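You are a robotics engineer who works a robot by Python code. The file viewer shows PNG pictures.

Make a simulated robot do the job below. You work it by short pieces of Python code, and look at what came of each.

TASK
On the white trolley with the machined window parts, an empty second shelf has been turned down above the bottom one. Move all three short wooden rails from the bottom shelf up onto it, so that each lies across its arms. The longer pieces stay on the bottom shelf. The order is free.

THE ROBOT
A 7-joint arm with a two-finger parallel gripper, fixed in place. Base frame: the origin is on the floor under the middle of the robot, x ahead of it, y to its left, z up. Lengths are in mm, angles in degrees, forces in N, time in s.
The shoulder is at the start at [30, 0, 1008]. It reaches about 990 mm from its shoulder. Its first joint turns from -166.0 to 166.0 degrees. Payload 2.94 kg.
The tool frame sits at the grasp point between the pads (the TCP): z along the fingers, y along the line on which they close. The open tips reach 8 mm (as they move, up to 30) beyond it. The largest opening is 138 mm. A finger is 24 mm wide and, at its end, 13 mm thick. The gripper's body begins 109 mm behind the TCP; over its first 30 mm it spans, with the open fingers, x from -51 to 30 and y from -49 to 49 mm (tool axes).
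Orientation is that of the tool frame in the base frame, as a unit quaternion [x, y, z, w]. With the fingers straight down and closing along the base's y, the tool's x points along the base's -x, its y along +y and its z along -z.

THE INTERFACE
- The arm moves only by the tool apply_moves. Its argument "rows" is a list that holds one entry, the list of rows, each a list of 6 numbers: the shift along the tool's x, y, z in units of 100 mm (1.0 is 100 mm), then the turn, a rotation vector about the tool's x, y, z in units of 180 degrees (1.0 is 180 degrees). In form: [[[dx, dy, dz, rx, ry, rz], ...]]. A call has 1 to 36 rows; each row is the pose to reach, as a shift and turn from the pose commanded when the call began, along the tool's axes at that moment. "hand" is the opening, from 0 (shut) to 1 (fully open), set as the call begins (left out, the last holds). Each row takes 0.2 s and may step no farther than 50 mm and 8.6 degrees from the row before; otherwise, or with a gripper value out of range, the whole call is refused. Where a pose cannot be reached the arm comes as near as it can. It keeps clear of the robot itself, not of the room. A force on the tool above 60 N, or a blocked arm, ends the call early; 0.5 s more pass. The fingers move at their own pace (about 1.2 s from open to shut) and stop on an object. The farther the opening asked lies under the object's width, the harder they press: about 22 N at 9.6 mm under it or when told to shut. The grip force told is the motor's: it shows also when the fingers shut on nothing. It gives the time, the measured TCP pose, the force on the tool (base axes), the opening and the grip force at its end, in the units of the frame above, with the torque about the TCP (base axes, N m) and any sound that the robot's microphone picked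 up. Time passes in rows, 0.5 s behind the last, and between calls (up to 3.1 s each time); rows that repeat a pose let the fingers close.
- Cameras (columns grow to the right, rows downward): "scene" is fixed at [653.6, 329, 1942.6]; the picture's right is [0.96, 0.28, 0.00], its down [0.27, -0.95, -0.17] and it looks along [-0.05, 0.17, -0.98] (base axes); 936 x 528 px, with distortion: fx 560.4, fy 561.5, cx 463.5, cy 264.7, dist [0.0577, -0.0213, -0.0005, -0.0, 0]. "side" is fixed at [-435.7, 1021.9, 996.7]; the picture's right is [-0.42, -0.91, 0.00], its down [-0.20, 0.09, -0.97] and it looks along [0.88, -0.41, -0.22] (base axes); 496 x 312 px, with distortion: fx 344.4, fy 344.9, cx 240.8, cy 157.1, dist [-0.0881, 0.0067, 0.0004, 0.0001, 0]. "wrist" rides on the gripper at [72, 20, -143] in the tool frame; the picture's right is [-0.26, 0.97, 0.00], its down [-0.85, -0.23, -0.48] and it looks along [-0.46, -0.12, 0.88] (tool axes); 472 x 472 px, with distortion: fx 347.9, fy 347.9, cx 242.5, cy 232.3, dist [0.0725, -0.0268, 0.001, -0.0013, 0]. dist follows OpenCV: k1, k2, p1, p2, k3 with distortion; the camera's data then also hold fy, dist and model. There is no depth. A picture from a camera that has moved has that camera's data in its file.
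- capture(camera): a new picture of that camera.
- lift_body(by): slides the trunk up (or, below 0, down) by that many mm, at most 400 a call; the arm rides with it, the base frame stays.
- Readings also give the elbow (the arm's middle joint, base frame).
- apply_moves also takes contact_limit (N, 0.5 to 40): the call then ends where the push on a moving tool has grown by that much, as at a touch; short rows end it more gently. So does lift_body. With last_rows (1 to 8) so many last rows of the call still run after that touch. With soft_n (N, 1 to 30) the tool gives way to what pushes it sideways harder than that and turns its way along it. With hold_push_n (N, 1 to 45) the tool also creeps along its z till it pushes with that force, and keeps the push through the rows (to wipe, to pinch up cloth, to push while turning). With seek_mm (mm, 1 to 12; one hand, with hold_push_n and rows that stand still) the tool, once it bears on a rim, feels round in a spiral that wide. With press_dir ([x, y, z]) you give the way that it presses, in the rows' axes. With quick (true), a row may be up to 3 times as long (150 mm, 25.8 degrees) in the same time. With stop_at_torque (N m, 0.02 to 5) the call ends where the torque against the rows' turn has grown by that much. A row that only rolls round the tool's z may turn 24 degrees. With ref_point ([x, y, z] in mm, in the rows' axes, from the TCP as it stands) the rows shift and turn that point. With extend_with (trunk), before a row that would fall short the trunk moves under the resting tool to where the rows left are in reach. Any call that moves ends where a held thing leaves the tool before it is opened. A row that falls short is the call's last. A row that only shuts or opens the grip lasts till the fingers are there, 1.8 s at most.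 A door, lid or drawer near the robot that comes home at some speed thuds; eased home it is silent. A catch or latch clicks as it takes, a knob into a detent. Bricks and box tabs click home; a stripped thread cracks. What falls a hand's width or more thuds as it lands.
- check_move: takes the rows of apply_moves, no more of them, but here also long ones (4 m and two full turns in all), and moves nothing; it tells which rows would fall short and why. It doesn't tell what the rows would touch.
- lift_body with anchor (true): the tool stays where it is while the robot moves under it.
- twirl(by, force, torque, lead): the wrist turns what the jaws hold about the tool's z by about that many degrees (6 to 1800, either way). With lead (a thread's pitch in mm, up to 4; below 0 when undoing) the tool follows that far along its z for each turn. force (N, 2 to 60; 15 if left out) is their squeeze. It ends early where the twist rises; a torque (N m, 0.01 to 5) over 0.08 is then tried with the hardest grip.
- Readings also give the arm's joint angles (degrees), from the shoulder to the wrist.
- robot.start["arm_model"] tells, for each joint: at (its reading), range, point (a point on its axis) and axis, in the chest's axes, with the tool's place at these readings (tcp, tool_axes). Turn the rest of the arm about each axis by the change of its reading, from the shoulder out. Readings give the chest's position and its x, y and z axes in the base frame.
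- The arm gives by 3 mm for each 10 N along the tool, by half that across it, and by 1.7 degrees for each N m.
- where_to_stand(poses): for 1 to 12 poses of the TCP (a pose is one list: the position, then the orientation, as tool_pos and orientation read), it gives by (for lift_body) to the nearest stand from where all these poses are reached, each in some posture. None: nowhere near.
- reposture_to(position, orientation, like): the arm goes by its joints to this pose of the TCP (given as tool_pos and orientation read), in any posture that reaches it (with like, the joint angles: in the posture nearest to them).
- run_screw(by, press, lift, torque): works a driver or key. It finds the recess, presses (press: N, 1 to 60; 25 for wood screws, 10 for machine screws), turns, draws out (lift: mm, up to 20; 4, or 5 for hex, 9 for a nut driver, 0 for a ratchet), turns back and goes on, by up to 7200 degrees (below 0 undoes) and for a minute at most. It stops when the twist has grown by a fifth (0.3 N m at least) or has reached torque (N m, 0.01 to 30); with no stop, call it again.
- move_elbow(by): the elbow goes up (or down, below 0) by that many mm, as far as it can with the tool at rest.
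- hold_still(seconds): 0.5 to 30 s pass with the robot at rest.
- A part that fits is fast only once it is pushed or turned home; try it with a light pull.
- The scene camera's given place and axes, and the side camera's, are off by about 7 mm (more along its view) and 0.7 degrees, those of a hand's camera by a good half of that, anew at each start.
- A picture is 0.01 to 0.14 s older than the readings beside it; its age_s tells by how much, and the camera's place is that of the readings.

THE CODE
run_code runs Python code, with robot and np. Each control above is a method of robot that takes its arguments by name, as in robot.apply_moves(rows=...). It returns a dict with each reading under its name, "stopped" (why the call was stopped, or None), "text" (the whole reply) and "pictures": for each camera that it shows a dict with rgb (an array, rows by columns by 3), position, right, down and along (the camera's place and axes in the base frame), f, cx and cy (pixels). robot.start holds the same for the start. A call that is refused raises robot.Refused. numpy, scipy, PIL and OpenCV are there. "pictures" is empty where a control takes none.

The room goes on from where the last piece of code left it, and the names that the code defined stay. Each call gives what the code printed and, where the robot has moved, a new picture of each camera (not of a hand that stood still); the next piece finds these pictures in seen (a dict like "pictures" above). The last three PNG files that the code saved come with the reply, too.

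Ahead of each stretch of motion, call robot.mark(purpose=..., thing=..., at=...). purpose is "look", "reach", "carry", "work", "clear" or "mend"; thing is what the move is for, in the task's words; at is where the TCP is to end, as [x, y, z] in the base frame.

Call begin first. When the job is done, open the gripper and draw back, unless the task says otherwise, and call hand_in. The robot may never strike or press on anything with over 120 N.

Request:
begin()

```text
The code runs in /workdir/runs/start0.
clock: 0.0
tool_pos: [193.0, 426.5, 960.0]
orientation: [0.001, 1.0, 0.0, 0.001]
ft_force: [-0.2, 0.7, 0.3]
torque: [-0.01, 0.02, -0.01]
gripper_width: 138.2
gripper_force: 0.0
joint angles: [-68.2, 14.9, 1.1, 99.7, -0.3, 65.3, 69.4]
elbow: [75.4, 117.8, 1347.3]
trunk travel left (down, up): [-228.0, 225.0]
chest position: [0.7, -0.8, 1008.2]
chest axes: [[1.0, 0.0, 0.0], [0.0, 1.0, 0.0], [0.0, 0.0, 1.0]]
at 0 s; pictures: scene, wrist, side
```

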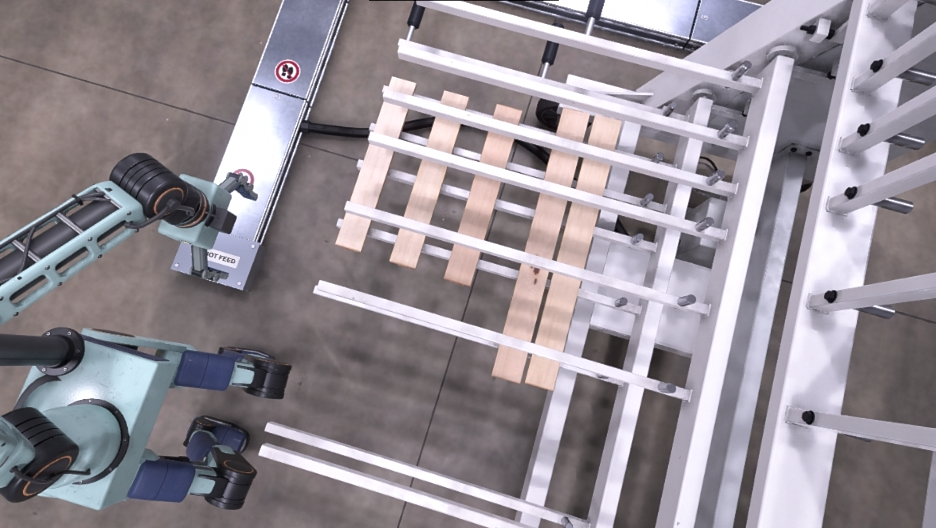

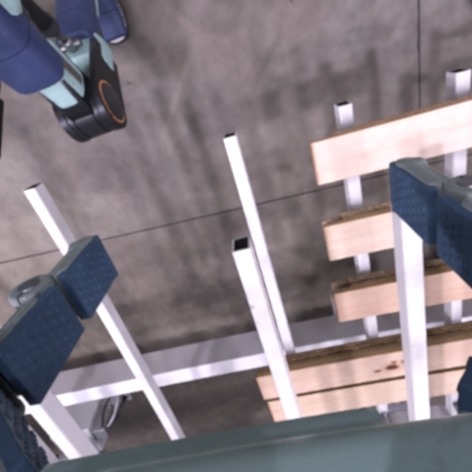

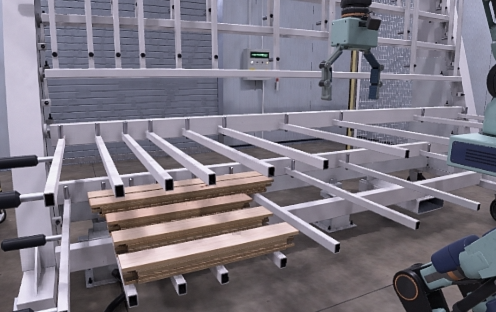

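```python
from PIL import Image
import cv2
S=robot.start
print(S.keys())
print(S['text'])
for k,v in S['pictures'].items():
    print(k,{a:b for a,b in v.items() if a!='rgb'})
print(S['arm_model'])
def save(pic,name,box=None,s=2):
    im=Image.fromarray(pic['rgb'] if isinstance(pic,dict) else pic)
    if box: im=im.crop(box)
    im=im.resize((int(im.width*s),int(im.height*s)),Image.BICUBIC); im.save(name)
save(S['pictures']['scene'],'a.png',(290,0,790,420),3)
save(S['pictures']['side'],'b.png',None,3)
save(S['pictures']['wrist'],'c.png',None,2)
```

```text
dict_keys(['stopped', 'text', 'clock', 'tool_pos', 'orientation', 'ft_force', 'torque', 'gripper_width', 'gripper_force', 'joint angles', 'elbow', 'trunk travel left (down, up)', 'chest position', 'chest axes', 'pictures', 'arm_model'])
clock: 0.0
tool_pos: [193.0, 426.5, 960.0]
orientation: [0.001, 1.0, 0.0, 0.001]
ft_force: [-0.2, 0.7, 0.3]
torque: [-0.01, 0.02, -0.01]
gripper_width: 138.2
gripper_force: 0.0
joint angles: [-68.2, 14.9, 1.1, 99.7, -0.3, 65.3, 69.4]
elbow: [75.4, 117.8, 1347.3]
trunk travel left (down, up): [-228.0, 225.0]
chest position: [0.7, -0.8, 1008.2]
chest axes: [[1.0, 0.0, 0.0], [0.0, 1.0, 0.0], [0.0, 0.0, 1.0]]
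scene {'position': array([ 653.6,  329. , 1942.6]), 'right': array([0.9613, 0.2753, 0.    ]), 'down': array([ 0.2712, -0.9469, -0.1727]), 'along': array([-0.0476,  0.166 , -0.985 ]), 'f': 560.4, 'cx': 463.5, 'cy': 264.7, 'fy': 561.5, 'dist': array([ 0.0577, -0.0213, -0.0005, -0.    ,  0.    ]), 'model': 'radial', 'age_s': 0.132}
wrist {'position': array([ 121.1,  447.6, 1103.4]), 'right': array([2.603e-01, 9.655e-01, 9.000e-04]), 'down': array([ 0.8489, -0.2293,  0.4763]), 'along': array([ 0.4601, -0.1232, -0.8793]), 'f': 347.9, 'cx': 242.5, 'cy': 232.3, 'fy': 347.9, 'dist': array([ 0.0725, -0.0268,  0.001 , -0.0013,  0.    ]), 'model': 'radial', 'age_s': 0.116}
side {'position': array([-435.7, 1021.9,  996.7]), 'right': array([-0.4234, -0.9059,  0.    ]), 'down': array([-0.2023,  0.0946, -0.9747]), 'along': array([ 0.8831, -0.4127, -0.2233]), 'f': 344.4, 'cx': 240.8, 'cy': 157.1, 'fy': 344.9, 'dist': array([-0.0881,  0.0067,  0.0004,  0.0001,  0.    ]), 'model': 'radial', 'age_s': 0.127}
{'at': [-68.17, 14.93, 1.1, 99.74, -0.31, 65.32, 69.35], 'range': [[-164.0, 164.0], [-84.0, 118.0], [-147.0, 147.0], [2.0, 147.0], [-164.0, 164.0], [-115.0, 115.0], [-172.0, 172.0]], 'point': [[30.0, 0.0, -140.0], [30.0, 0.0, 0.0], [40.3, 25.8, 104.4], [76.2, 117.0, 339.0], [117.2, 225.5, 323.4], [193.5, 427.9, 224.1], [193.5, 428.0, 154.1]], 'axis': [[0.0, 0.0, -1.0], [-0.9283, 0.3719, 0.0], [0.0958, 0.2391, 0.9663], [-0.935, 0.3546, 0.0049], [0.3204, 0.8505, -0.4172], [-0.9358, 0.3525, 0.0], [0.0001, 0.0003, -1.0]], 'slides': [False, False, False, False, False, False, False], 'tcp': [193.5, 428.0, -47.9], 'tool_axes': [[-1.0, -0.0001, -0.0001], [-0.0001, 1.0, 0.0003], [0.0001, 0.0003, -1.0]]}
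at 0 s; pictures: a.png, b.png, c.png
```

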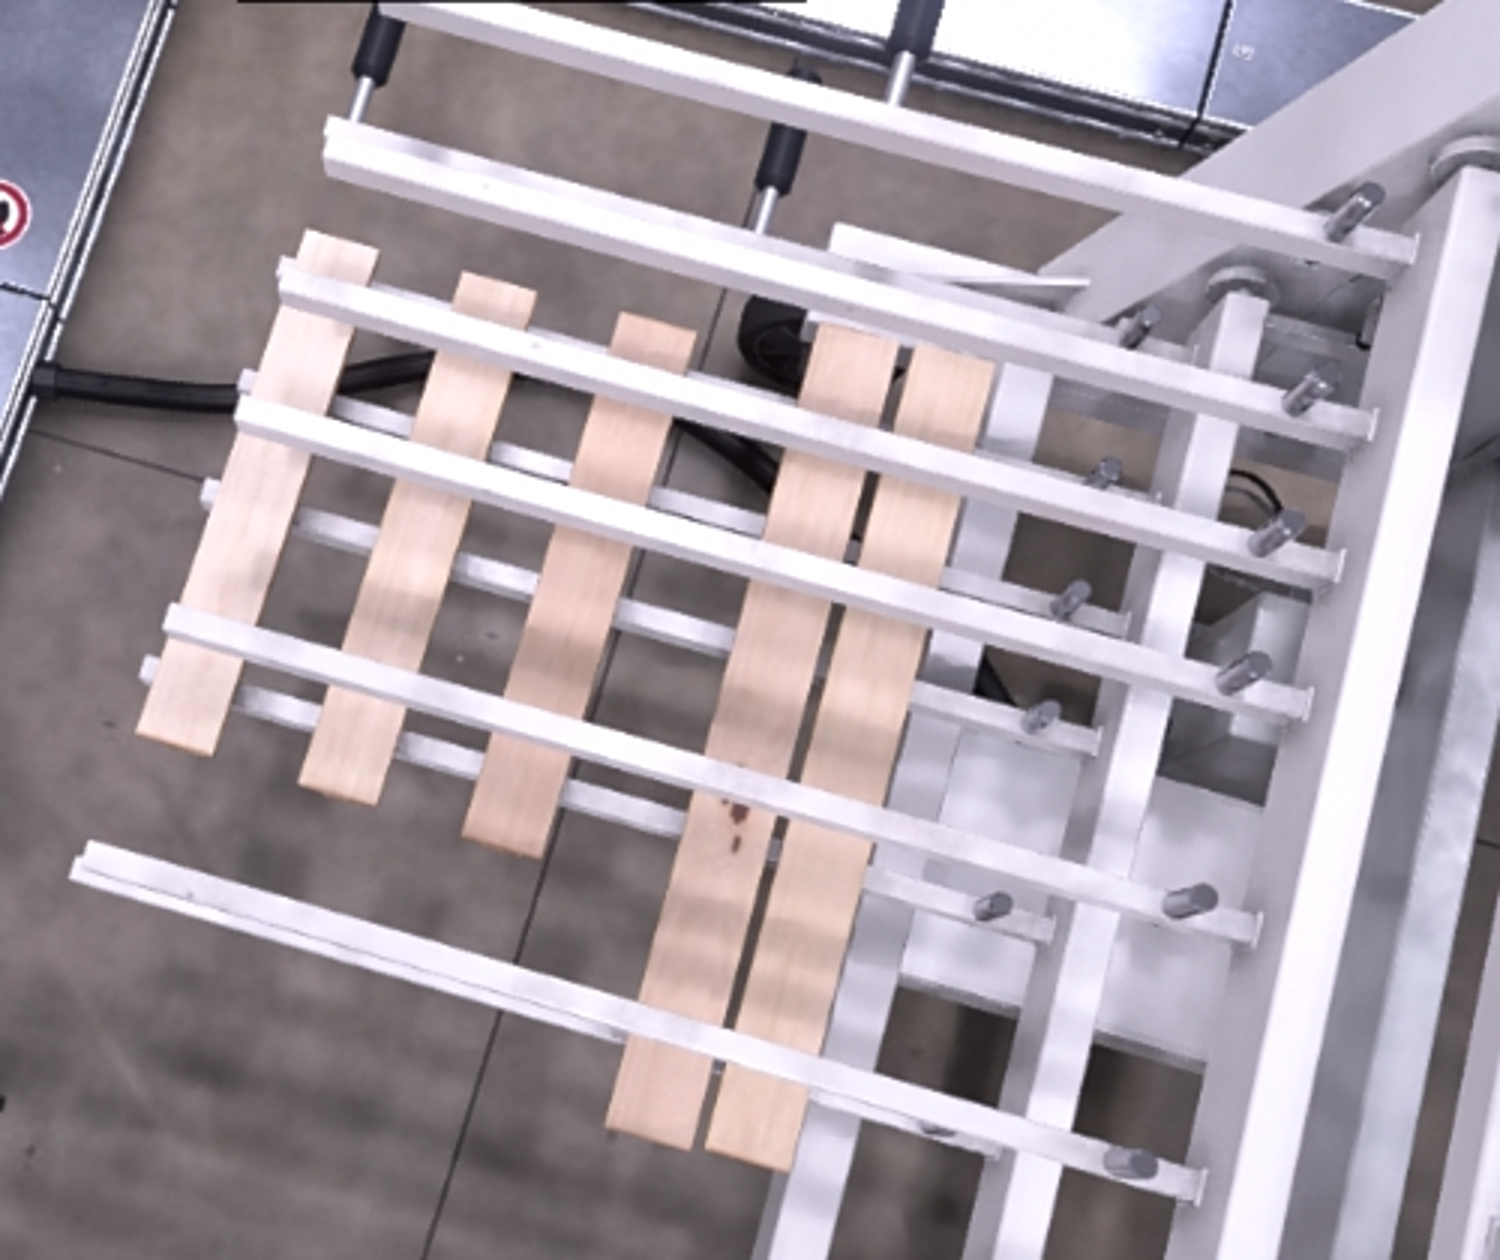

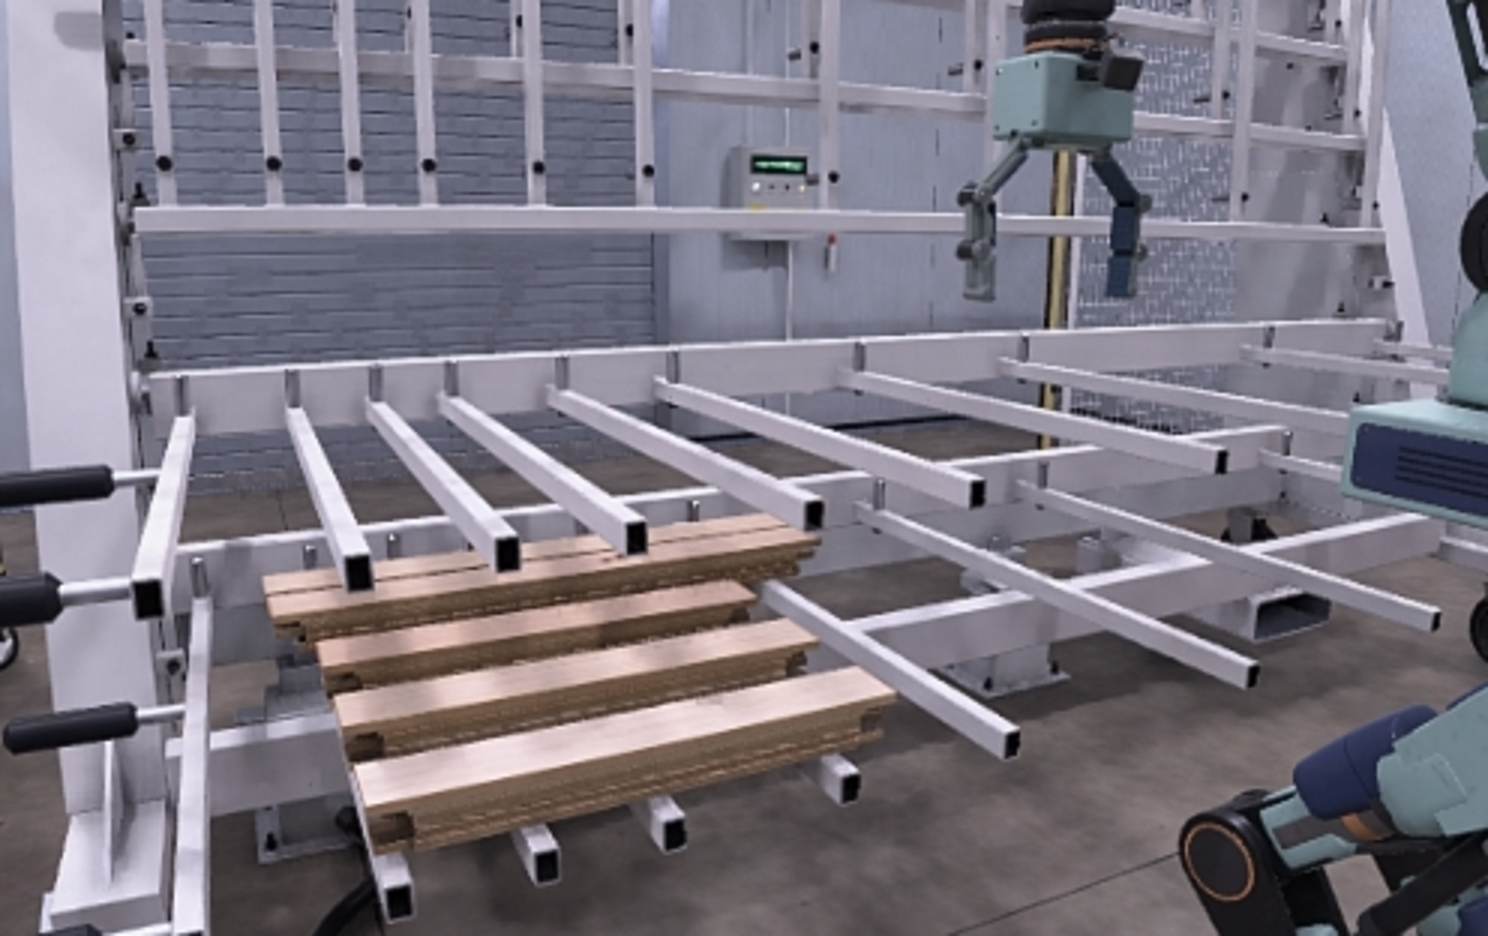

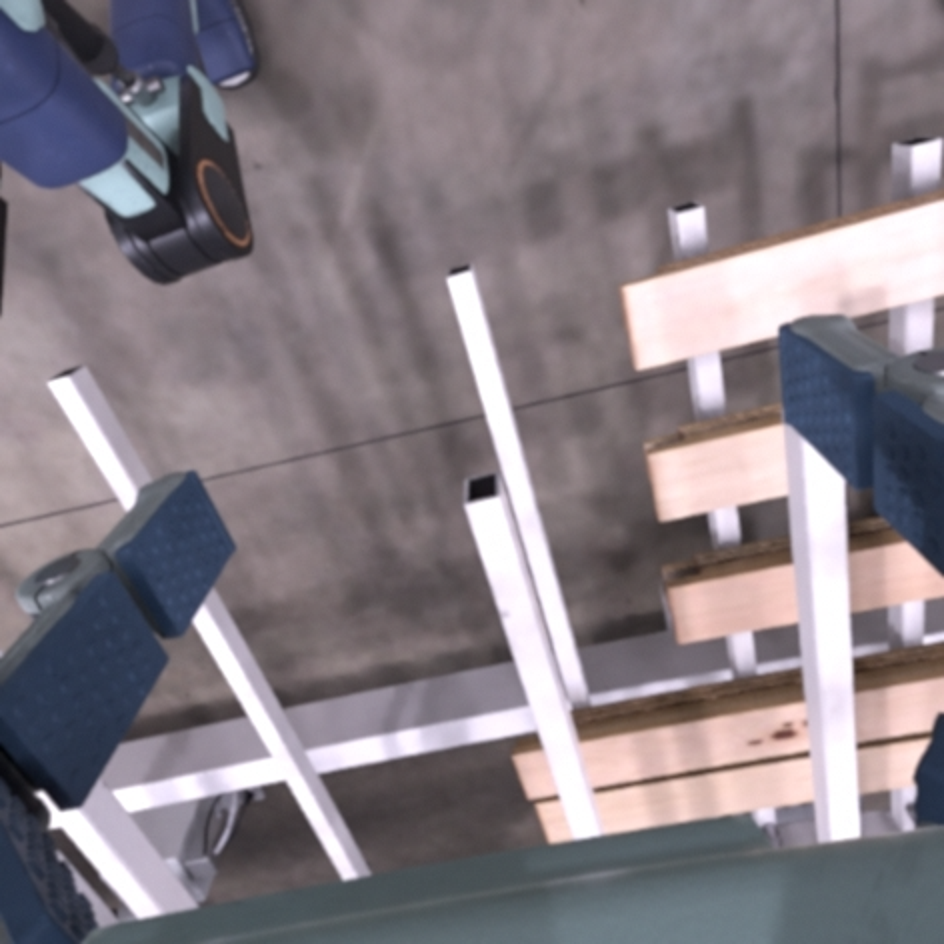

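```python
from scipy.spatial.transform import Rotation as Rot
np.set_printoptions(precision=1,suppress=True,linewidth=150)
def KD(p):
    return np.array([[p['f'],0,p['cx']],[0,p.get('fy',p['f']),p['cy']],[0,0,1.]]),np.array(p['dist'],float)
def Rm(p):
    M=np.array([p['right'],p['down'],p['along']],float)
    u,s,vt=np.linalg.svd(M); return u@vt
def ray(p,uv):
    K,D=KD(p)
    n=cv2.undistortPoints(np.array([[uv]],float),K,D)[0,0]
    d=Rm(p).T@np.array([n[0],n[1],1.]); return np.array(p['position'],float),d/np.linalg.norm(d)
def proj(p,X):
    K,D=KD(p); X=np.atleast_2d(np.array(X,float))
    Xc=(X-p['position'])@Rm(p).T
    return cv2.projectPoints(Xc,np.zeros(3),np.zeros(3),K,D)[0][:,0]
def onz(p,uv,z):
    o,d=ray(p,uv); return o+d*(z-o[2])/d[2]
def tri(*obs):
    A=np.zeros((3,3));b=np.zeros(3);rs=[]
    for p,uv in obs:
        o,d=ray(p,uv);M=np.eye(3)-np.outer(d,d);A+=M;b+=M@o;rs.append((o,M))
    X=np.linalg.solve(A,b)
    return X,[round(float(np.linalg.norm(M@(X-o))),1) for o,M in rs]
P0=S['pictures']; sc,sd,wr=P0['scene'],P0['side'],P0['wrist']
def A(u,v): return (sc,(290+(u+.5)/3-.5,(v+.5)/3-.5))
def B(u,v): return (sd,((u+.5)/3-.5,(v+.5)/3-.5))
def C(u,v): return (wr,((u+.5)/2-.5,(v+.5)/2-.5))
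print('U1',tri(A(326,152),B(357,555)))
print('U2',tri(A(280,285),B(507,537)))
print('U3',tri(A(238,408),B(635,521)))
print('U4',tri(A(168,617),B(814,498)))
print('U5',tri(A(73,867),B(978,478)), tri(A(73,867),C(484,500)),tri(B(978,478),C(484,500)))
print('L1',tri(A(282,266),B(399,884)))
print('L2',tri(A(242,380),B(545,850)))
print('L3',tri(A(205,490),B(674,818)),tri(A(205,490),C(917,145)),tri(B(674,818),C(917,145)))
print('L4',tri(A(143,666),B(848,773)),tri(A(143,666),C(687,210)),tri(B(848,773),C(687,210)))
print('L5',tri(A(88,850),B(1012,731)),tri(A(88,850),C(460,273)),tri(B(1012,731),C(460,273)))
print('rail1 near-right',tri(A(136,732),B(896,694)),tri(A(136,732),C(621,287)),tri(B(896,694),C(621,287)))
print('rail1 far-right',tri(A(212,754),B(857,667)),tri(A(212,754),C(637,371)))
print('rail1 near-left',tri(A(306,229),B(368,809)))
print('rail1 far-left',tri(A(379,249),B(355,765)))
print('rail2 near-right',tri(A(299,783),B(818,638)),tri(A(299,783),C(645,453)))
print('rail2 far-right',tri(A(376,805),B(787,618)),tri(A(376,805),C(660,523)))
print('rail2 near-left',tri(A(463,271),B(343,725)))
print('rail2 far-left',tri(A(537,291),B(333,696)))
print('rail3 near-right',tri(A(462,835),B(756,596)),tri(A(462,835),C(665,587)))
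print('rail3 far-right',tri(A(541,857),B(731,580)),tri(A(541,857),C(678,645)))
print('rail3 near-left',tri(A(620,311),B(325,665)))
print('rail3 far-left',tri(A(697,332),B(316,642)))
save(sd,'a.png',(70,160,200,312),8)
save(sd,'b.png',(200,150,350,290),8)
save(sd,'c.png',(290,0,420,120),8)
```

```text
U1 (array([321.3, 959.8, 770.8]), [2.9, 2.9])
U2 (array([319.9, 848.7, 771.4]), [3.0, 3.0])
U3 (array([318.9, 746.3, 773. ]), [1.3, 1.3])
U4 (array([318.6, 581.3, 774.4]), [1.0, 1.0])
U5 (array([315.6, 396.7, 775.3]), [7.6, 7.6]) (array([311.9, 393.1, 777.4]), [2.4, 2.4]) (array([319.2, 397.7, 772.4]), [4.6, 4.6])
L1 (array([250.3, 962.4, 543.3]), [1.4, 1.4])
L2 (array([248.4, 852.2, 543.8]), [0.0, 0.0])
L3 (array([247.9, 746.5, 544.9]), [0.4, 0.4]) (array([245.1, 748. , 527.8]), [4.2, 4.2]) (array([247. , 741.7, 540.9]), [5.3, 5.3])
L4 (array([246.2, 583.4, 546.9]), [1.0, 1.0]) (array([243.3, 579.7, 536.6]), [4.7, 4.7]) (array([246.3, 578. , 542.9]), [5.9, 5.9])
L5 (array([246.6, 414. , 548.5]), [7.5, 7.5]) (array([245.7, 407.5, 542.7]), [13.4, 13.4]) (array([245. , 398.5, 544.6]), [5.1, 5.1])
rail1 near-right (array([272.3, 519.6, 597.1]), [0.3, 0.3]) (array([271.3, 514.7, 594.3]), [4.9, 4.9]) (array([274.6, 513.2, 593.1]), [4.4, 4.4])
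rail1 far-right (array([337.4, 519.4, 597.6]), [0.7, 0.7]) (array([337.1, 514.7, 597.5]), [4.2, 4.2])
rail1 near-left (array([274.9, 976.7, 594.6]), [1.6, 1.6])
rail1 far-left (array([340.9, 977.3, 596.7]), [0.2, 0.2])
rail2 near-right (array([413.3, 516.9, 598.9]), [1.9, 1.9]) (array([411.4, 510.9, 594. ]), [5.0, 5.0])
rail2 far-right (array([478.5, 517.1, 597.9]), [2.1, 2.1]) (array([477.8, 510.9, 601. ]), [4.0, 4.0])
rail2 near-left (array([415.7, 978.8, 596.7]), [0.5, 0.5])
rail2 far-left (array([481.4, 980.6, 595.2]), [1.4, 1.4])
rail3 near-right (array([553.3, 514.5, 597.9]), [4.0, 4.0]) (array([551.2, 506.3, 596.5]), [4.8, 4.8])
rail3 far-right (array([619.4, 514.8, 596.6]), [3.7, 3.7]) (array([617.7, 506.6, 601.9]), [4.1, 4.1])
rail3 near-left (array([554.5, 981.9, 596.6]), [1.3, 1.3])
rail3 far-left (array([622.7, 984.2, 594.6]), [2.9, 2.9])
at 0 s; pictures: a.png, b.png, c.png
```

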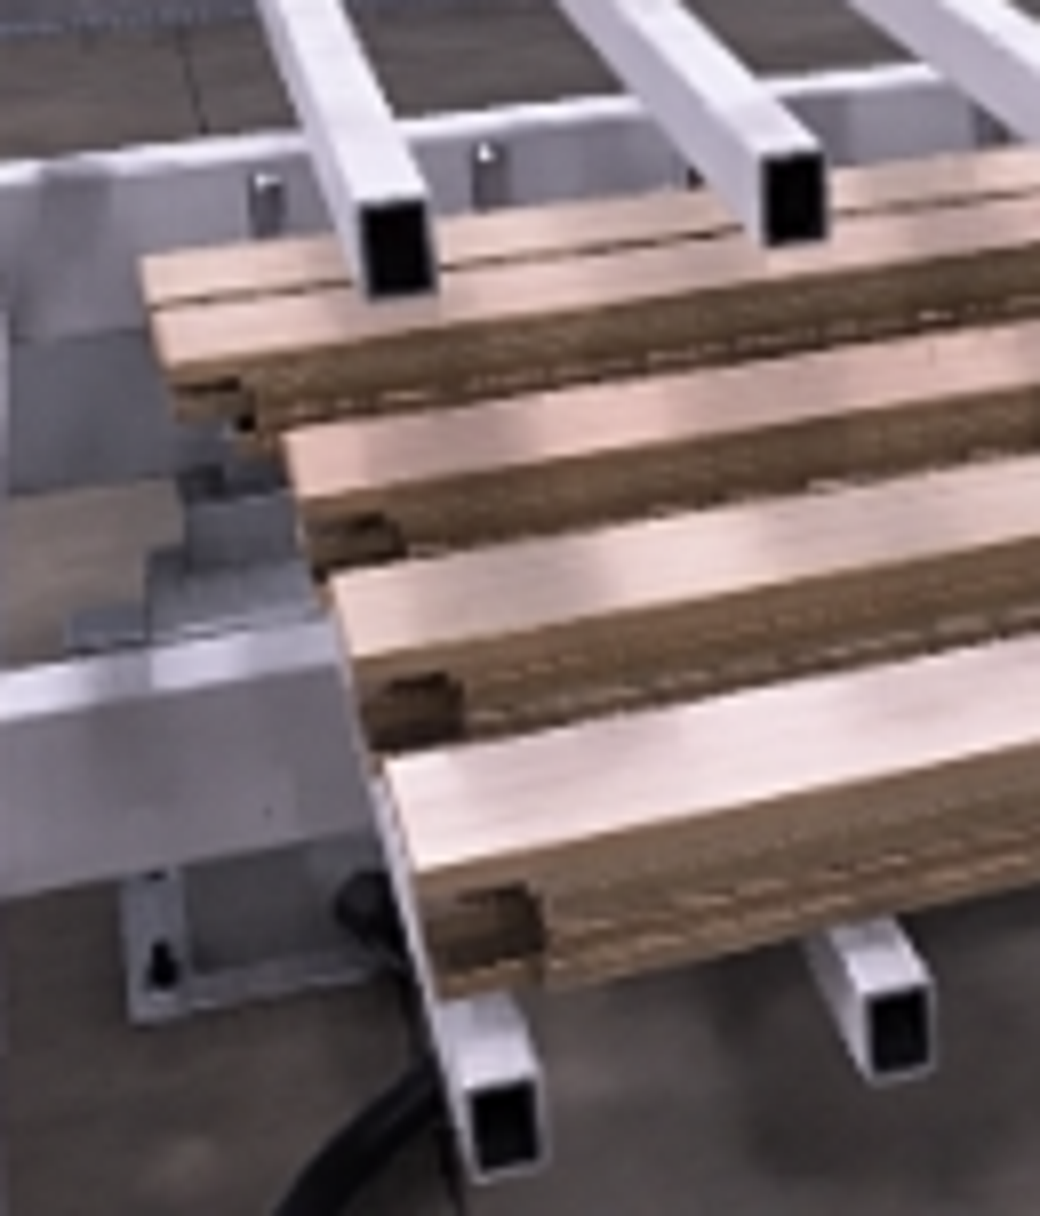

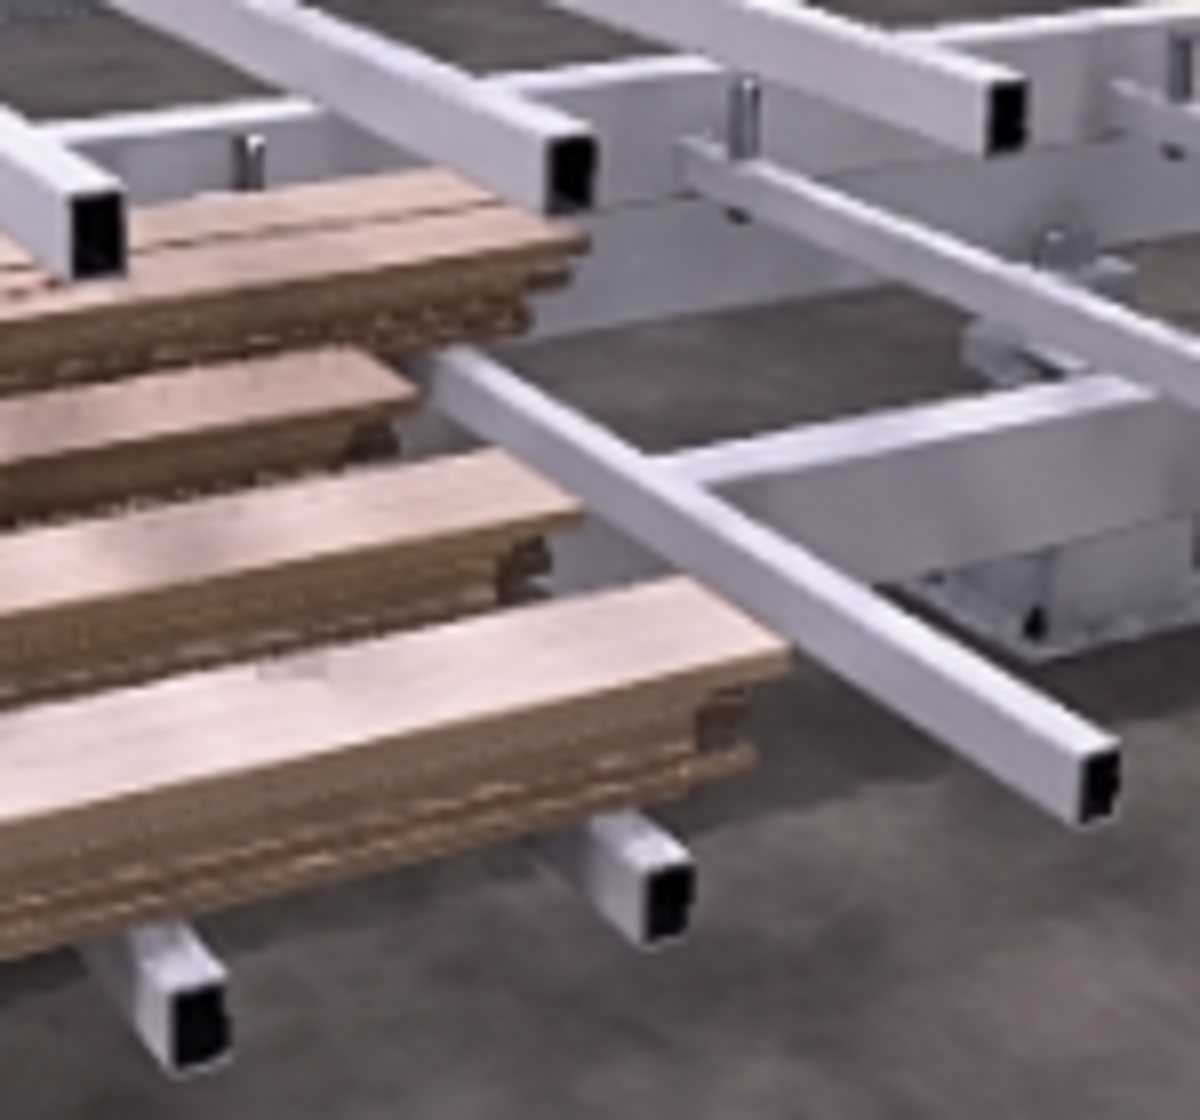

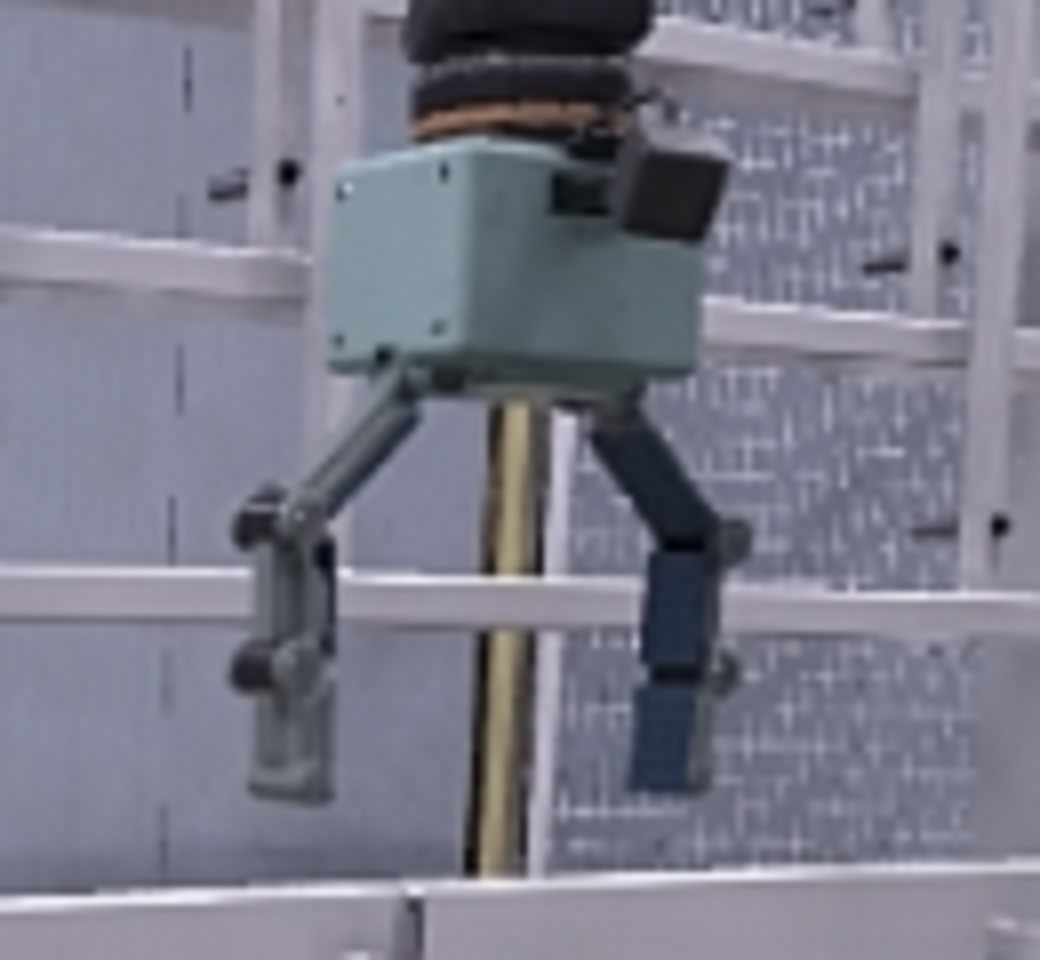

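```python
print('knee',tri((sc,(272,352)),(sd,(407,290))))
print('U4 pin top',tri(A(1203,897),B(561,357)))
print('U3 pin top',tri(A(1258,665),B(451,362)))
print('U1 pin top',tri(A(1325,375),B(292,370)))
print('U4 pin base',tri(A(1177,905),B(562,389)))
print('U3 pin base',tri(A(1230,681),B(451,396)))
print('U1 pin base',tri(A(1296,402),B(293,408)))
print('U6',tri((sc,(260,451)),B(1220,449)),'L6',tri((sc,(266,428)),B(1252,663)))
for uv in [(607,1128),(692,1150),(706,1150),(790,1172),(820,322),(995,366)]: print('long',onz(*A(*uv),597))
AM=S['arm_model']
q0=np.array(AM['at']);PT=np.array(AM['point']);AX=np.array(AM['axis']);AX/=np.linalg.norm(AX,axis=1)[:,None]
RNG=np.array(AM['range'])
def fk(q,chest=np.array([0.7,-0.8,1008.2])):
    R=np.eye(3);t=np.zeros(3);pts=[];axs=[]
    for i in range(7):
        pts.append(R@PT[i]+t+chest);axs.append(R@AX[i])
        Ri=Rot.from_rotvec(AX[i]*np.radians(q[i]-q0[i])).as_matrix()
        t=t+R@(PT[i]-Ri@PT[i]);R=R@Ri
    return R@np.array(AM['tcp'])+t+chest,R@np.array(AM['tool_axes']).T,np.array(pts),np.array(axs)
from scipy.optimize import least_squares
def ik(p,R,qi,chest,w=0.02):
    def f(q):
        a,b,_,_=fk(q,chest)
        return np.r_[a-p,300*Rot.from_matrix(b@R.T).as_rotvec(),w*(q-qi)]
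    r=least_squares(f,np.clip(qi,RNG[:,0]+.1,RNG[:,1]-.1),bounds=(RNG[:,0],RNG[:,1]))
    return r.x,np.linalg.norm(r.fun[:6])
def ori(psi,phi=0):
    c,s=np.cos(np.radians(psi)),np.sin(np.radians(psi))
    R=np.array([[-s,c,0],[0,0,1],[c,s,0]]).T
    return Rot.from_euler('y',phi,degrees=True).as_matrix()@R
from scipy.spatial.transform import Slerp
ch=np.array([0.7,-0.8,790])
Rs=Rot.from_quat(S['orientation']).as_matrix()
pa=np.array([193,426.5,742.]);pb=np.array([190,690,575.])
sl=Slerp([0,1],Rot.from_matrix([Rs,ori(15)]))
q=q0.copy()
for t in np.linspace(0,1,11):
    q,e=ik(pa+(pb-pa)*t,sl(t).as_matrix(),q,ch);_,_,pts,_=fk(q,ch)
    print(round(t,1),q,round(e,1),pts[3],pts[5])
for p,R in [([290,708,570],ori(15)),([240,708,600],ori(15)),([240,708,820],ori(15)),([525,708,800],ori(15)),([240,708,800],ori(15)),([240,708,570],ori(15)),([430,708,570],ori(15)),([572,708,572],ori(25,12))]:
    q,e=ik(np.array(p),R,q,ch);_,_,pts,_=fk(q,ch);print(p,q,round(e,1),pts[3],pts[5])
    print('   ',robot.where_to_stand(poses=[list(map(float,p))+Rot.from_matrix(R).as_quat().tolist()])['text'])
save(sc,'a.png',(0,120,320,528),3)
save(sd,'b.png',(370,0,496,312),4)
save(wr,'c.png',(290,60,472,360),4)
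```

```text
knee (array([144.3, 214.4, 397. ]), [3.1, 3.1])
U4 pin top (array([1057.4,  584.2,  818.7]), [7.3, 7.3])
U3 pin top (array([1058.4,  748.6,  819.9]), [6.1, 6.1])
U1 pin top (array([1058.3,  964.8,  820.8]), [6.2, 6.2])
U4 pin base (array([1058.5,  584.2,  770.6]), [7.0, 7.0])
U3 pin base (array([1059.9,  750.4,  770.5]), [6.6, 6.6])
U1 pin base (array([1061.3,  967.9,  768.5]), [5.9, 5.9])
U6 (array([317.9,  60.4, 775. ]), [5.8, 5.8]) L6 (array([246.7,  59.4, 549. ]), [4.6, 4.6])
long [725.8 320.1 597. ]
long [794.1 322.3 597. ]
long [804.6 325.3 597. ]
long [871.6 327.4 597. ]
long [ 720.2 1016.8  597. ]
long [ 871.6 1018.2  597. ]
0.0 [-68.3  14.8   1.1 100.   -0.4  65.2  69.7] 0.0 [  76.2  115.4 1129.4] [ 192.5  426.5 1014. ]
0.1 [-72.2  13.4   0.3 105.4  -4.9  52.5  81.2] 0.0 [  66.2  110.3 1132.2] [163.  418.6 993.5]
0.2 [-78.4  13.6  -2.2 110.3 -13.8  40.3  97.4] 0.0 [  55.8  114.2 1131.9] [131.  414.7 965.6]
0.3 [-89.2  15.9  -9.5 113.8 -28.9  30.4 121. ] 0.0 [  38.3  130.4 1126.9] [ 97.7 416.1 930.8]
0.4 [-106.    21.8  -24.1  115.4  -47.4   23.7  150.4] 0.0 [  -0.6  159.6 1112.6] [ 64.3 423.7 889.8]
0.5 [-126.9   35.5  -46.2  114.4  -52.4   16.3  172. ] 0.0 [ -86.6  196.5 1069.4] [ 32.2 438.2 843.4]
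0.6 [-138.6   55.5  -60.9  110.4  -31.5   11.   172. ] 0.0 [-179.2  224.1  980. ] [  2.4 459.9 792.7]
0.7 [-142.    72.9  -66.9  103.   -12.8   14.4  172. ] 0.0 [-223.8  238.5  883.3] [-23.9 489.2 739.2]
0.8 [-142.4   90.3  -74.4   92.     5.6   24.1  172. ] 0.0 [-234.5  244.8  778.8] [-45.7 525.8 684.1]
0.9 [-138.6  110.1  -90.4   76.5   26.8   40.9  172. ] 0.0 [-200.3  248.4  666.4] [-62.2 569.5 628.9]
1.0 [-129.3  118.  -107.7   62.    39.7   56.4  172. ] 37.8 [-148.7  269.5  630.3] [-68.5 611.6 617.6]
[290, 708, 570] [-118.   118.  -109.5   58.2   41.2   48.9  172. ] 37.7 [-92.4 299.8 631.2] [ 31.2 628.5 613.4]
    by: None
[240, 708, 600] [-121.4  118.  -113.4   57.7   42.1   55.1  172. ] 25.8 [-111.5  292.4  633.2] [-20.3 631.9 629.2]
    by: -200.0
[240, 708, 820] [-121.9  102.7 -117.8   62.9   38.9   53.3  157.6] 0.0 [-131.1  316.3  726.8] [-22.7 637.5 820.1]
    by: -100.0
[525, 708, 800] [ -90.6   99.6 -115.8   46.6   41.6   35.4  160. ] 0.0 [ 57.6 357.  745.1] [262.3 637.5 800.1]
    by: None
[240, 708, 800] [-122.1  104.6 -117.6   63.2   39.3   53.3  159.1] 0.0 [-130.6  313.9  714.7] [-22.7 637.5 800.1]
    by: -200.0
[240, 708, 570] [-122.1  118.  -110.2   57.7   41.3   53.7  172. ] 39.6 [-113.9  290.3  631.6] [-18.3 628.2 615. ]
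    by: None
[430, 708, 570] [-101.6  118.  -114.1   51.9   44.1   39.8  172. ] 34.9 [ -4.1 323.3 633.5] [170.1 627.8 610.8]
    by: None
[572, 708, 572] [ -83.8  111.8 -108.1   42.8   48.7   18.9  166.6] 0.0 [ 99.3 331.9 666.1] [330.9 593.  623.3]
    by: None
at 0 s; pictures: scene, wrist, side, a.png, b.png, c.png
```

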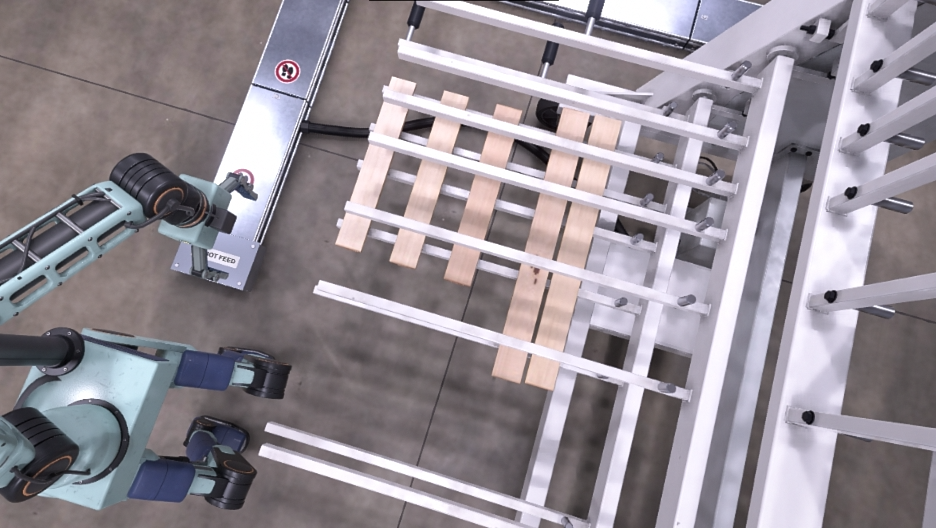

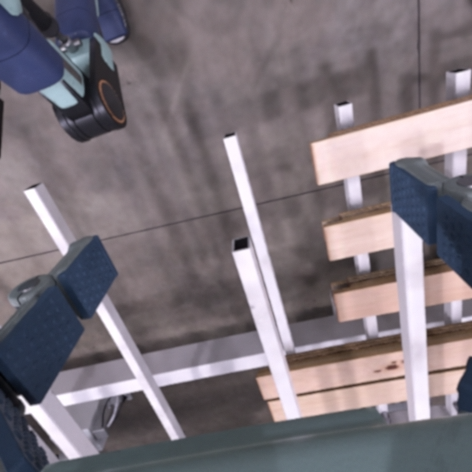

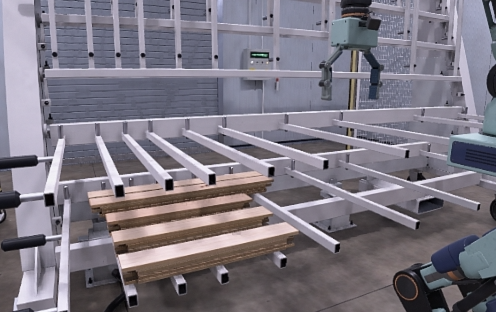

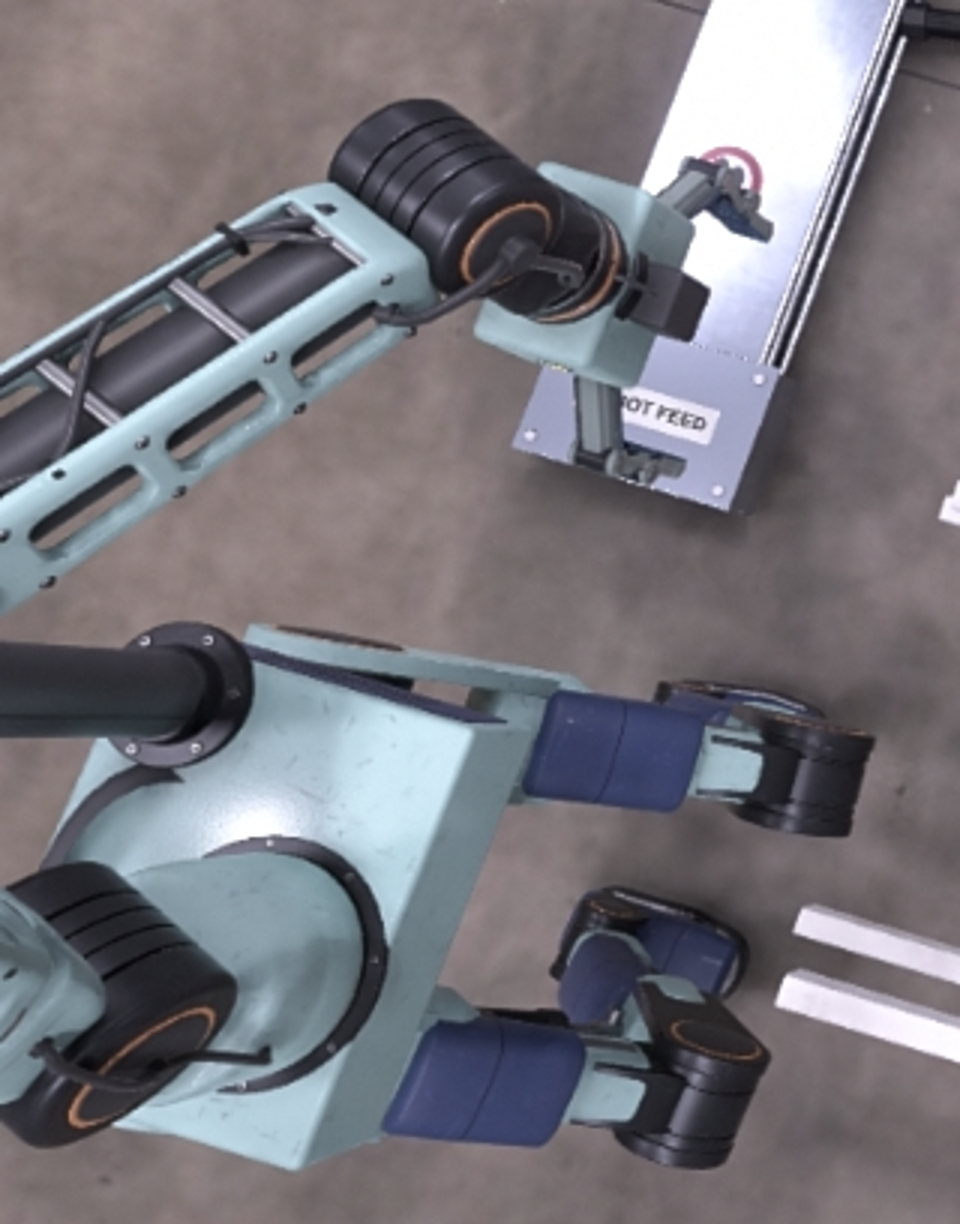

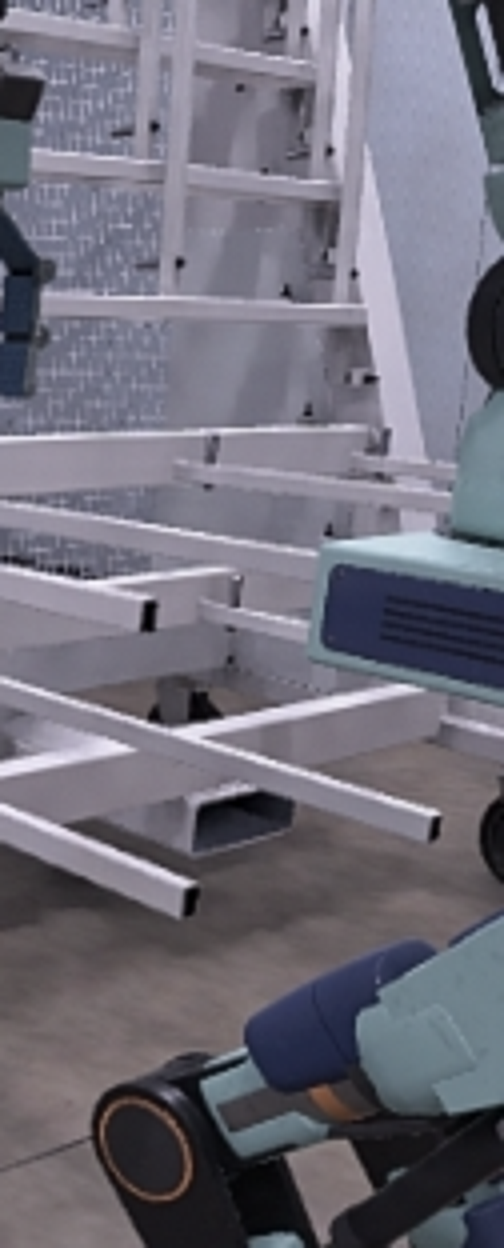

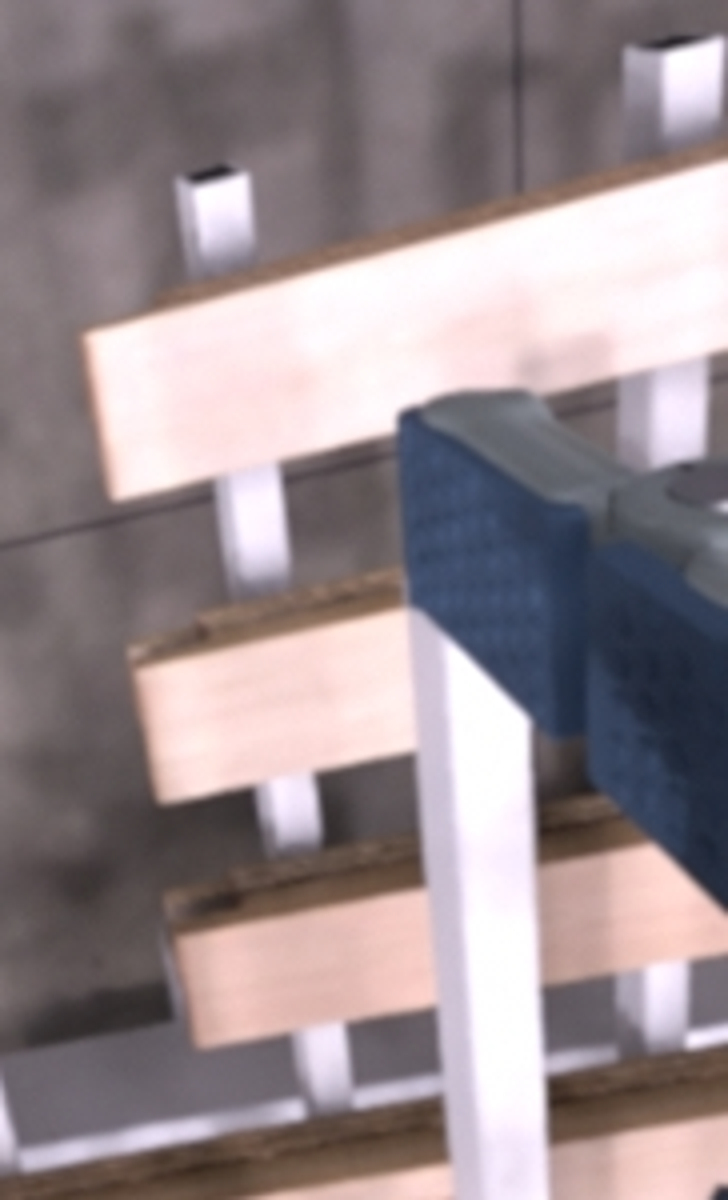

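```python
ch=np.array([0.7,-0.8,786.])
ch0=np.array([0.7,-0.8,1008.2])
q=np.array([-95,80,0,45,90,-75,40.])
sol=[]
for p,R in [([190,700,573],ori(15)),([298,708,570],ori(15)),([240,708,600],ori(15)),([240,708,820],ori(15)),([525,708,800],ori(15)),([240,708,800],ori(15)),([240,708,570],ori(15)),([438,708,570],ori(15)),([576,705,575],ori(25,12)),([576,705,575],ori(30,12))]:
    q[2]=0
    q,e=ik(np.array(p),R,q,ch);_,_,pts,_=fk(q,ch);print(p,q,round(e,1),pts[3],pts[5]);sol.append(q.copy())
for t in np.linspace(0,1,11):
    a,R,pts,_=fk(q0+(sol[0]-q0)*t,ch0);print(round(t,1),a,np.round(R[:,2]*100),pts[3],pts[5])
# pads in tool frame
Rs=Rot.from_quat(S['orientation']).as_matrix();ps=np.array(S['tool_pos'])
def padpt(pic,uv,y,ps,Rs):
    o,d=ray(pic,uv);o=Rs.T@(o-ps);d=Rs.T@d;return o+d*(y-o[1])/d[1]
for uv in [(780,326),(783,423),(858,489),(873,374),(880,395),(876,510)]: print('+',padpt(*C(*uv),69,ps,Rs))
for uv in [(194,472),(236,546),(182,635),(116,560),(104,572),(168,658),(80,805)]: print('-',padpt(*C(*uv),-69,ps,Rs))
def rows_to(poses,p0,R0):
    return [[list(map(float,np.r_[R0.T@(np.array(p)-p0)/100,Rot.from_matrix(R0.T@R).as_rotvec()/np.pi])) for p,R in poses]]
for p,R in [([190,700,795],ori(15)),([298,708,792],ori(15)),([438,708,792],ori(15)),([525,708,1022],ori(15)),([576,705,797],ori(25,12))]:
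    print(p,robot.check_move(rows=rows_to([(p,R)],ps,Rs))['text'])
    R2=R@Rot.from_euler('z',180,degrees=True).as_matrix()
    print('  flipped',robot.check_move(rows=rows_to([(p,R2)],ps,Rs))['text'])
```

```text
[190, 700, 573] [-100.6   84.1   -2.9   49.5   88.8  -84.6   43.7] 0.0 [-33.9 355.  789. ] [-72.7 629.6 573. ]
[298, 708, 570] [-91.7  84.5  -4.9  49.2  83.9 -76.8  45. ] 0.0 [ 22.8 360.7 786.3] [ 35.3 637.6 570. ]
[240, 708, 600] [-95.2  80.4  -0.9  52.4  83.9 -82.1  43.3] 0.0 [ -1.5 358.4 812.6] [-22.7 637.6 600. ]
[240, 708, 820] [-94.6  56.    0.3  62.8  84.8 -81.2  29.2] 0.0 [  4.8 315.8 958.8] [-22.7 637.6 820. ]
[525, 708, 800] [-71.9  66.   -4.7  46.5  78.8 -56.4  27.1] 0.0 [140.  324.  901.4] [262.3 637.6 800. ]
[240, 708, 800] [-93.4  57.7   2.7  63.1  82.8 -82.5  31. ] 0.0 [ 10.2 321.1 949.4] [-22.7 637.6 800. ]
[240, 708, 570] [-94.5  84.9   0.6  48.1  82.4 -82.8  43.5] 0.0 [  1.8 359.6 783.9] [-22.7 637.6 570. ]
[438, 708, 570] [-79.1  88.3  -5.2  40.8  76.6 -66.9  43. ] 0.0 [101.9 353.  762.9] [175.3 637.6 570. ]
[576, 705, 575] [-64.1  81.8  -3.6  44.2  65.5 -40.7  48.9] 0.0 [190.2 323.2 803.7] [334.9 590.1 626.2]
[576, 705, 575] [-62.4  79.   -2.9  50.7  52.9 -38.9  59.8] 0.0 [199.3 317.2 820.9] [345.6 569.  624. ]
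0.0 [194.2 427.2 960.3] [   0.    0. -100.] [  76.9  116.2 1347.2] [ 194.2  427.1 1232.3]
0.1 [172.1 538.7 941.1] [ -4.  26. -97.] [  83.2  156.4 1329.6] [ 183.7  468.9 1203.8]
0.2 [154.2 640.  933.3] [ -5.  48. -87.] [  84.4  195.2 1307.3] [ 168.3  508.1 1170.7]
0.3 [144.7 725.9 931.6] [ -1.  67. -74.] [  80.7  231.6 1280.6] [ 148.2  543.7 1133.5]
0.4 [145.2 792.3 930.5] [  8.  80. -60.] [  72.5  264.8 1250. ] [ 123.8  574.8 1092.4]
0.5 [154.7 835.9 925.1] [ 22.  87. -45.] [  60.3  293.7 1215.9] [  95.7  600.6 1048. ]
0.6 [169.8 855.  912.2] [ 39.  86. -33.] [  44.8  317.7 1178.7] [  64.5  620.3 1000.8]
0.7 [185.7 848.9 890.9] [ 57.  79. -22.] [  26.8  336.2 1139.1] [ 31.2 633.4 951.3]
0.8 [197.4 819.  862.2] [ 74.  66. -14.] [   7.   348.8 1097.6] [ -3.5 639.5 900.1]
0.9 [200.  767.8 829. ] [88. 48. -7.] [ -13.5  355.  1054.7] [-38.4 638.3 847.9]
1.0 [190.  700.  795.2] [97. 26. -0.] [ -33.9  355.  1011.2] [-72.7 629.6 795.2]
+ [13.  69.  -0.3]
+ [-11.1  69.    1.9]
+ [ -7.3  69.  -34. ]
+ [ 17.6  69.  -39.7]
+ [ 14.9  69.  -41.9]
+ [ -7.8  69.  -40.4]
- [  9.9 -69.    6.8]
- [-13.5 -69.    7.8]
- [-12.4 -69.  -26.8]
- [ 11.6 -69.  -31.3]
- [ 12.  -69.  -35.6]
- [-12.1 -69.  -33.8]
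- [-11.4 -69.  -67.2]
[190, 700, 795] would fall short: row 1 (row 1: joint 6, 7 at its end (1 is at the shoulder); short by 105.0 mm and 37.0 degrees; another posture of the arm reaches the last pose; with extend_with the robot looks for a place from which the rows are in reach)
  flipped every row is in reach
[298, 708, 792] would fall short: row 1 (row 1: joint 5, 7 at its end (1 is at the shoulder); short by 97.0 mm and 33.0 degrees; another posture of the arm reaches the last pose; with extend_with the robot looks for a place from which the rows are in reach)
  flipped every row is in reach
[438, 708, 792] would fall short: row 1 (row 1: joint 5, 7 at its end (1 is at the shoulder); short by 109.0 mm and 30.0 degrees; another posture of the arm reaches the last pose; with extend_with the robot looks for a place from which the rows are in reach)
  flipped every row is in reach
[525, 708, 1022] every row is in reach
  flipped every row is in reach
[576, 705, 797] every row is in reach
  flipped every row is in reach
at 0 s; pictures: scene, wrist, side
```

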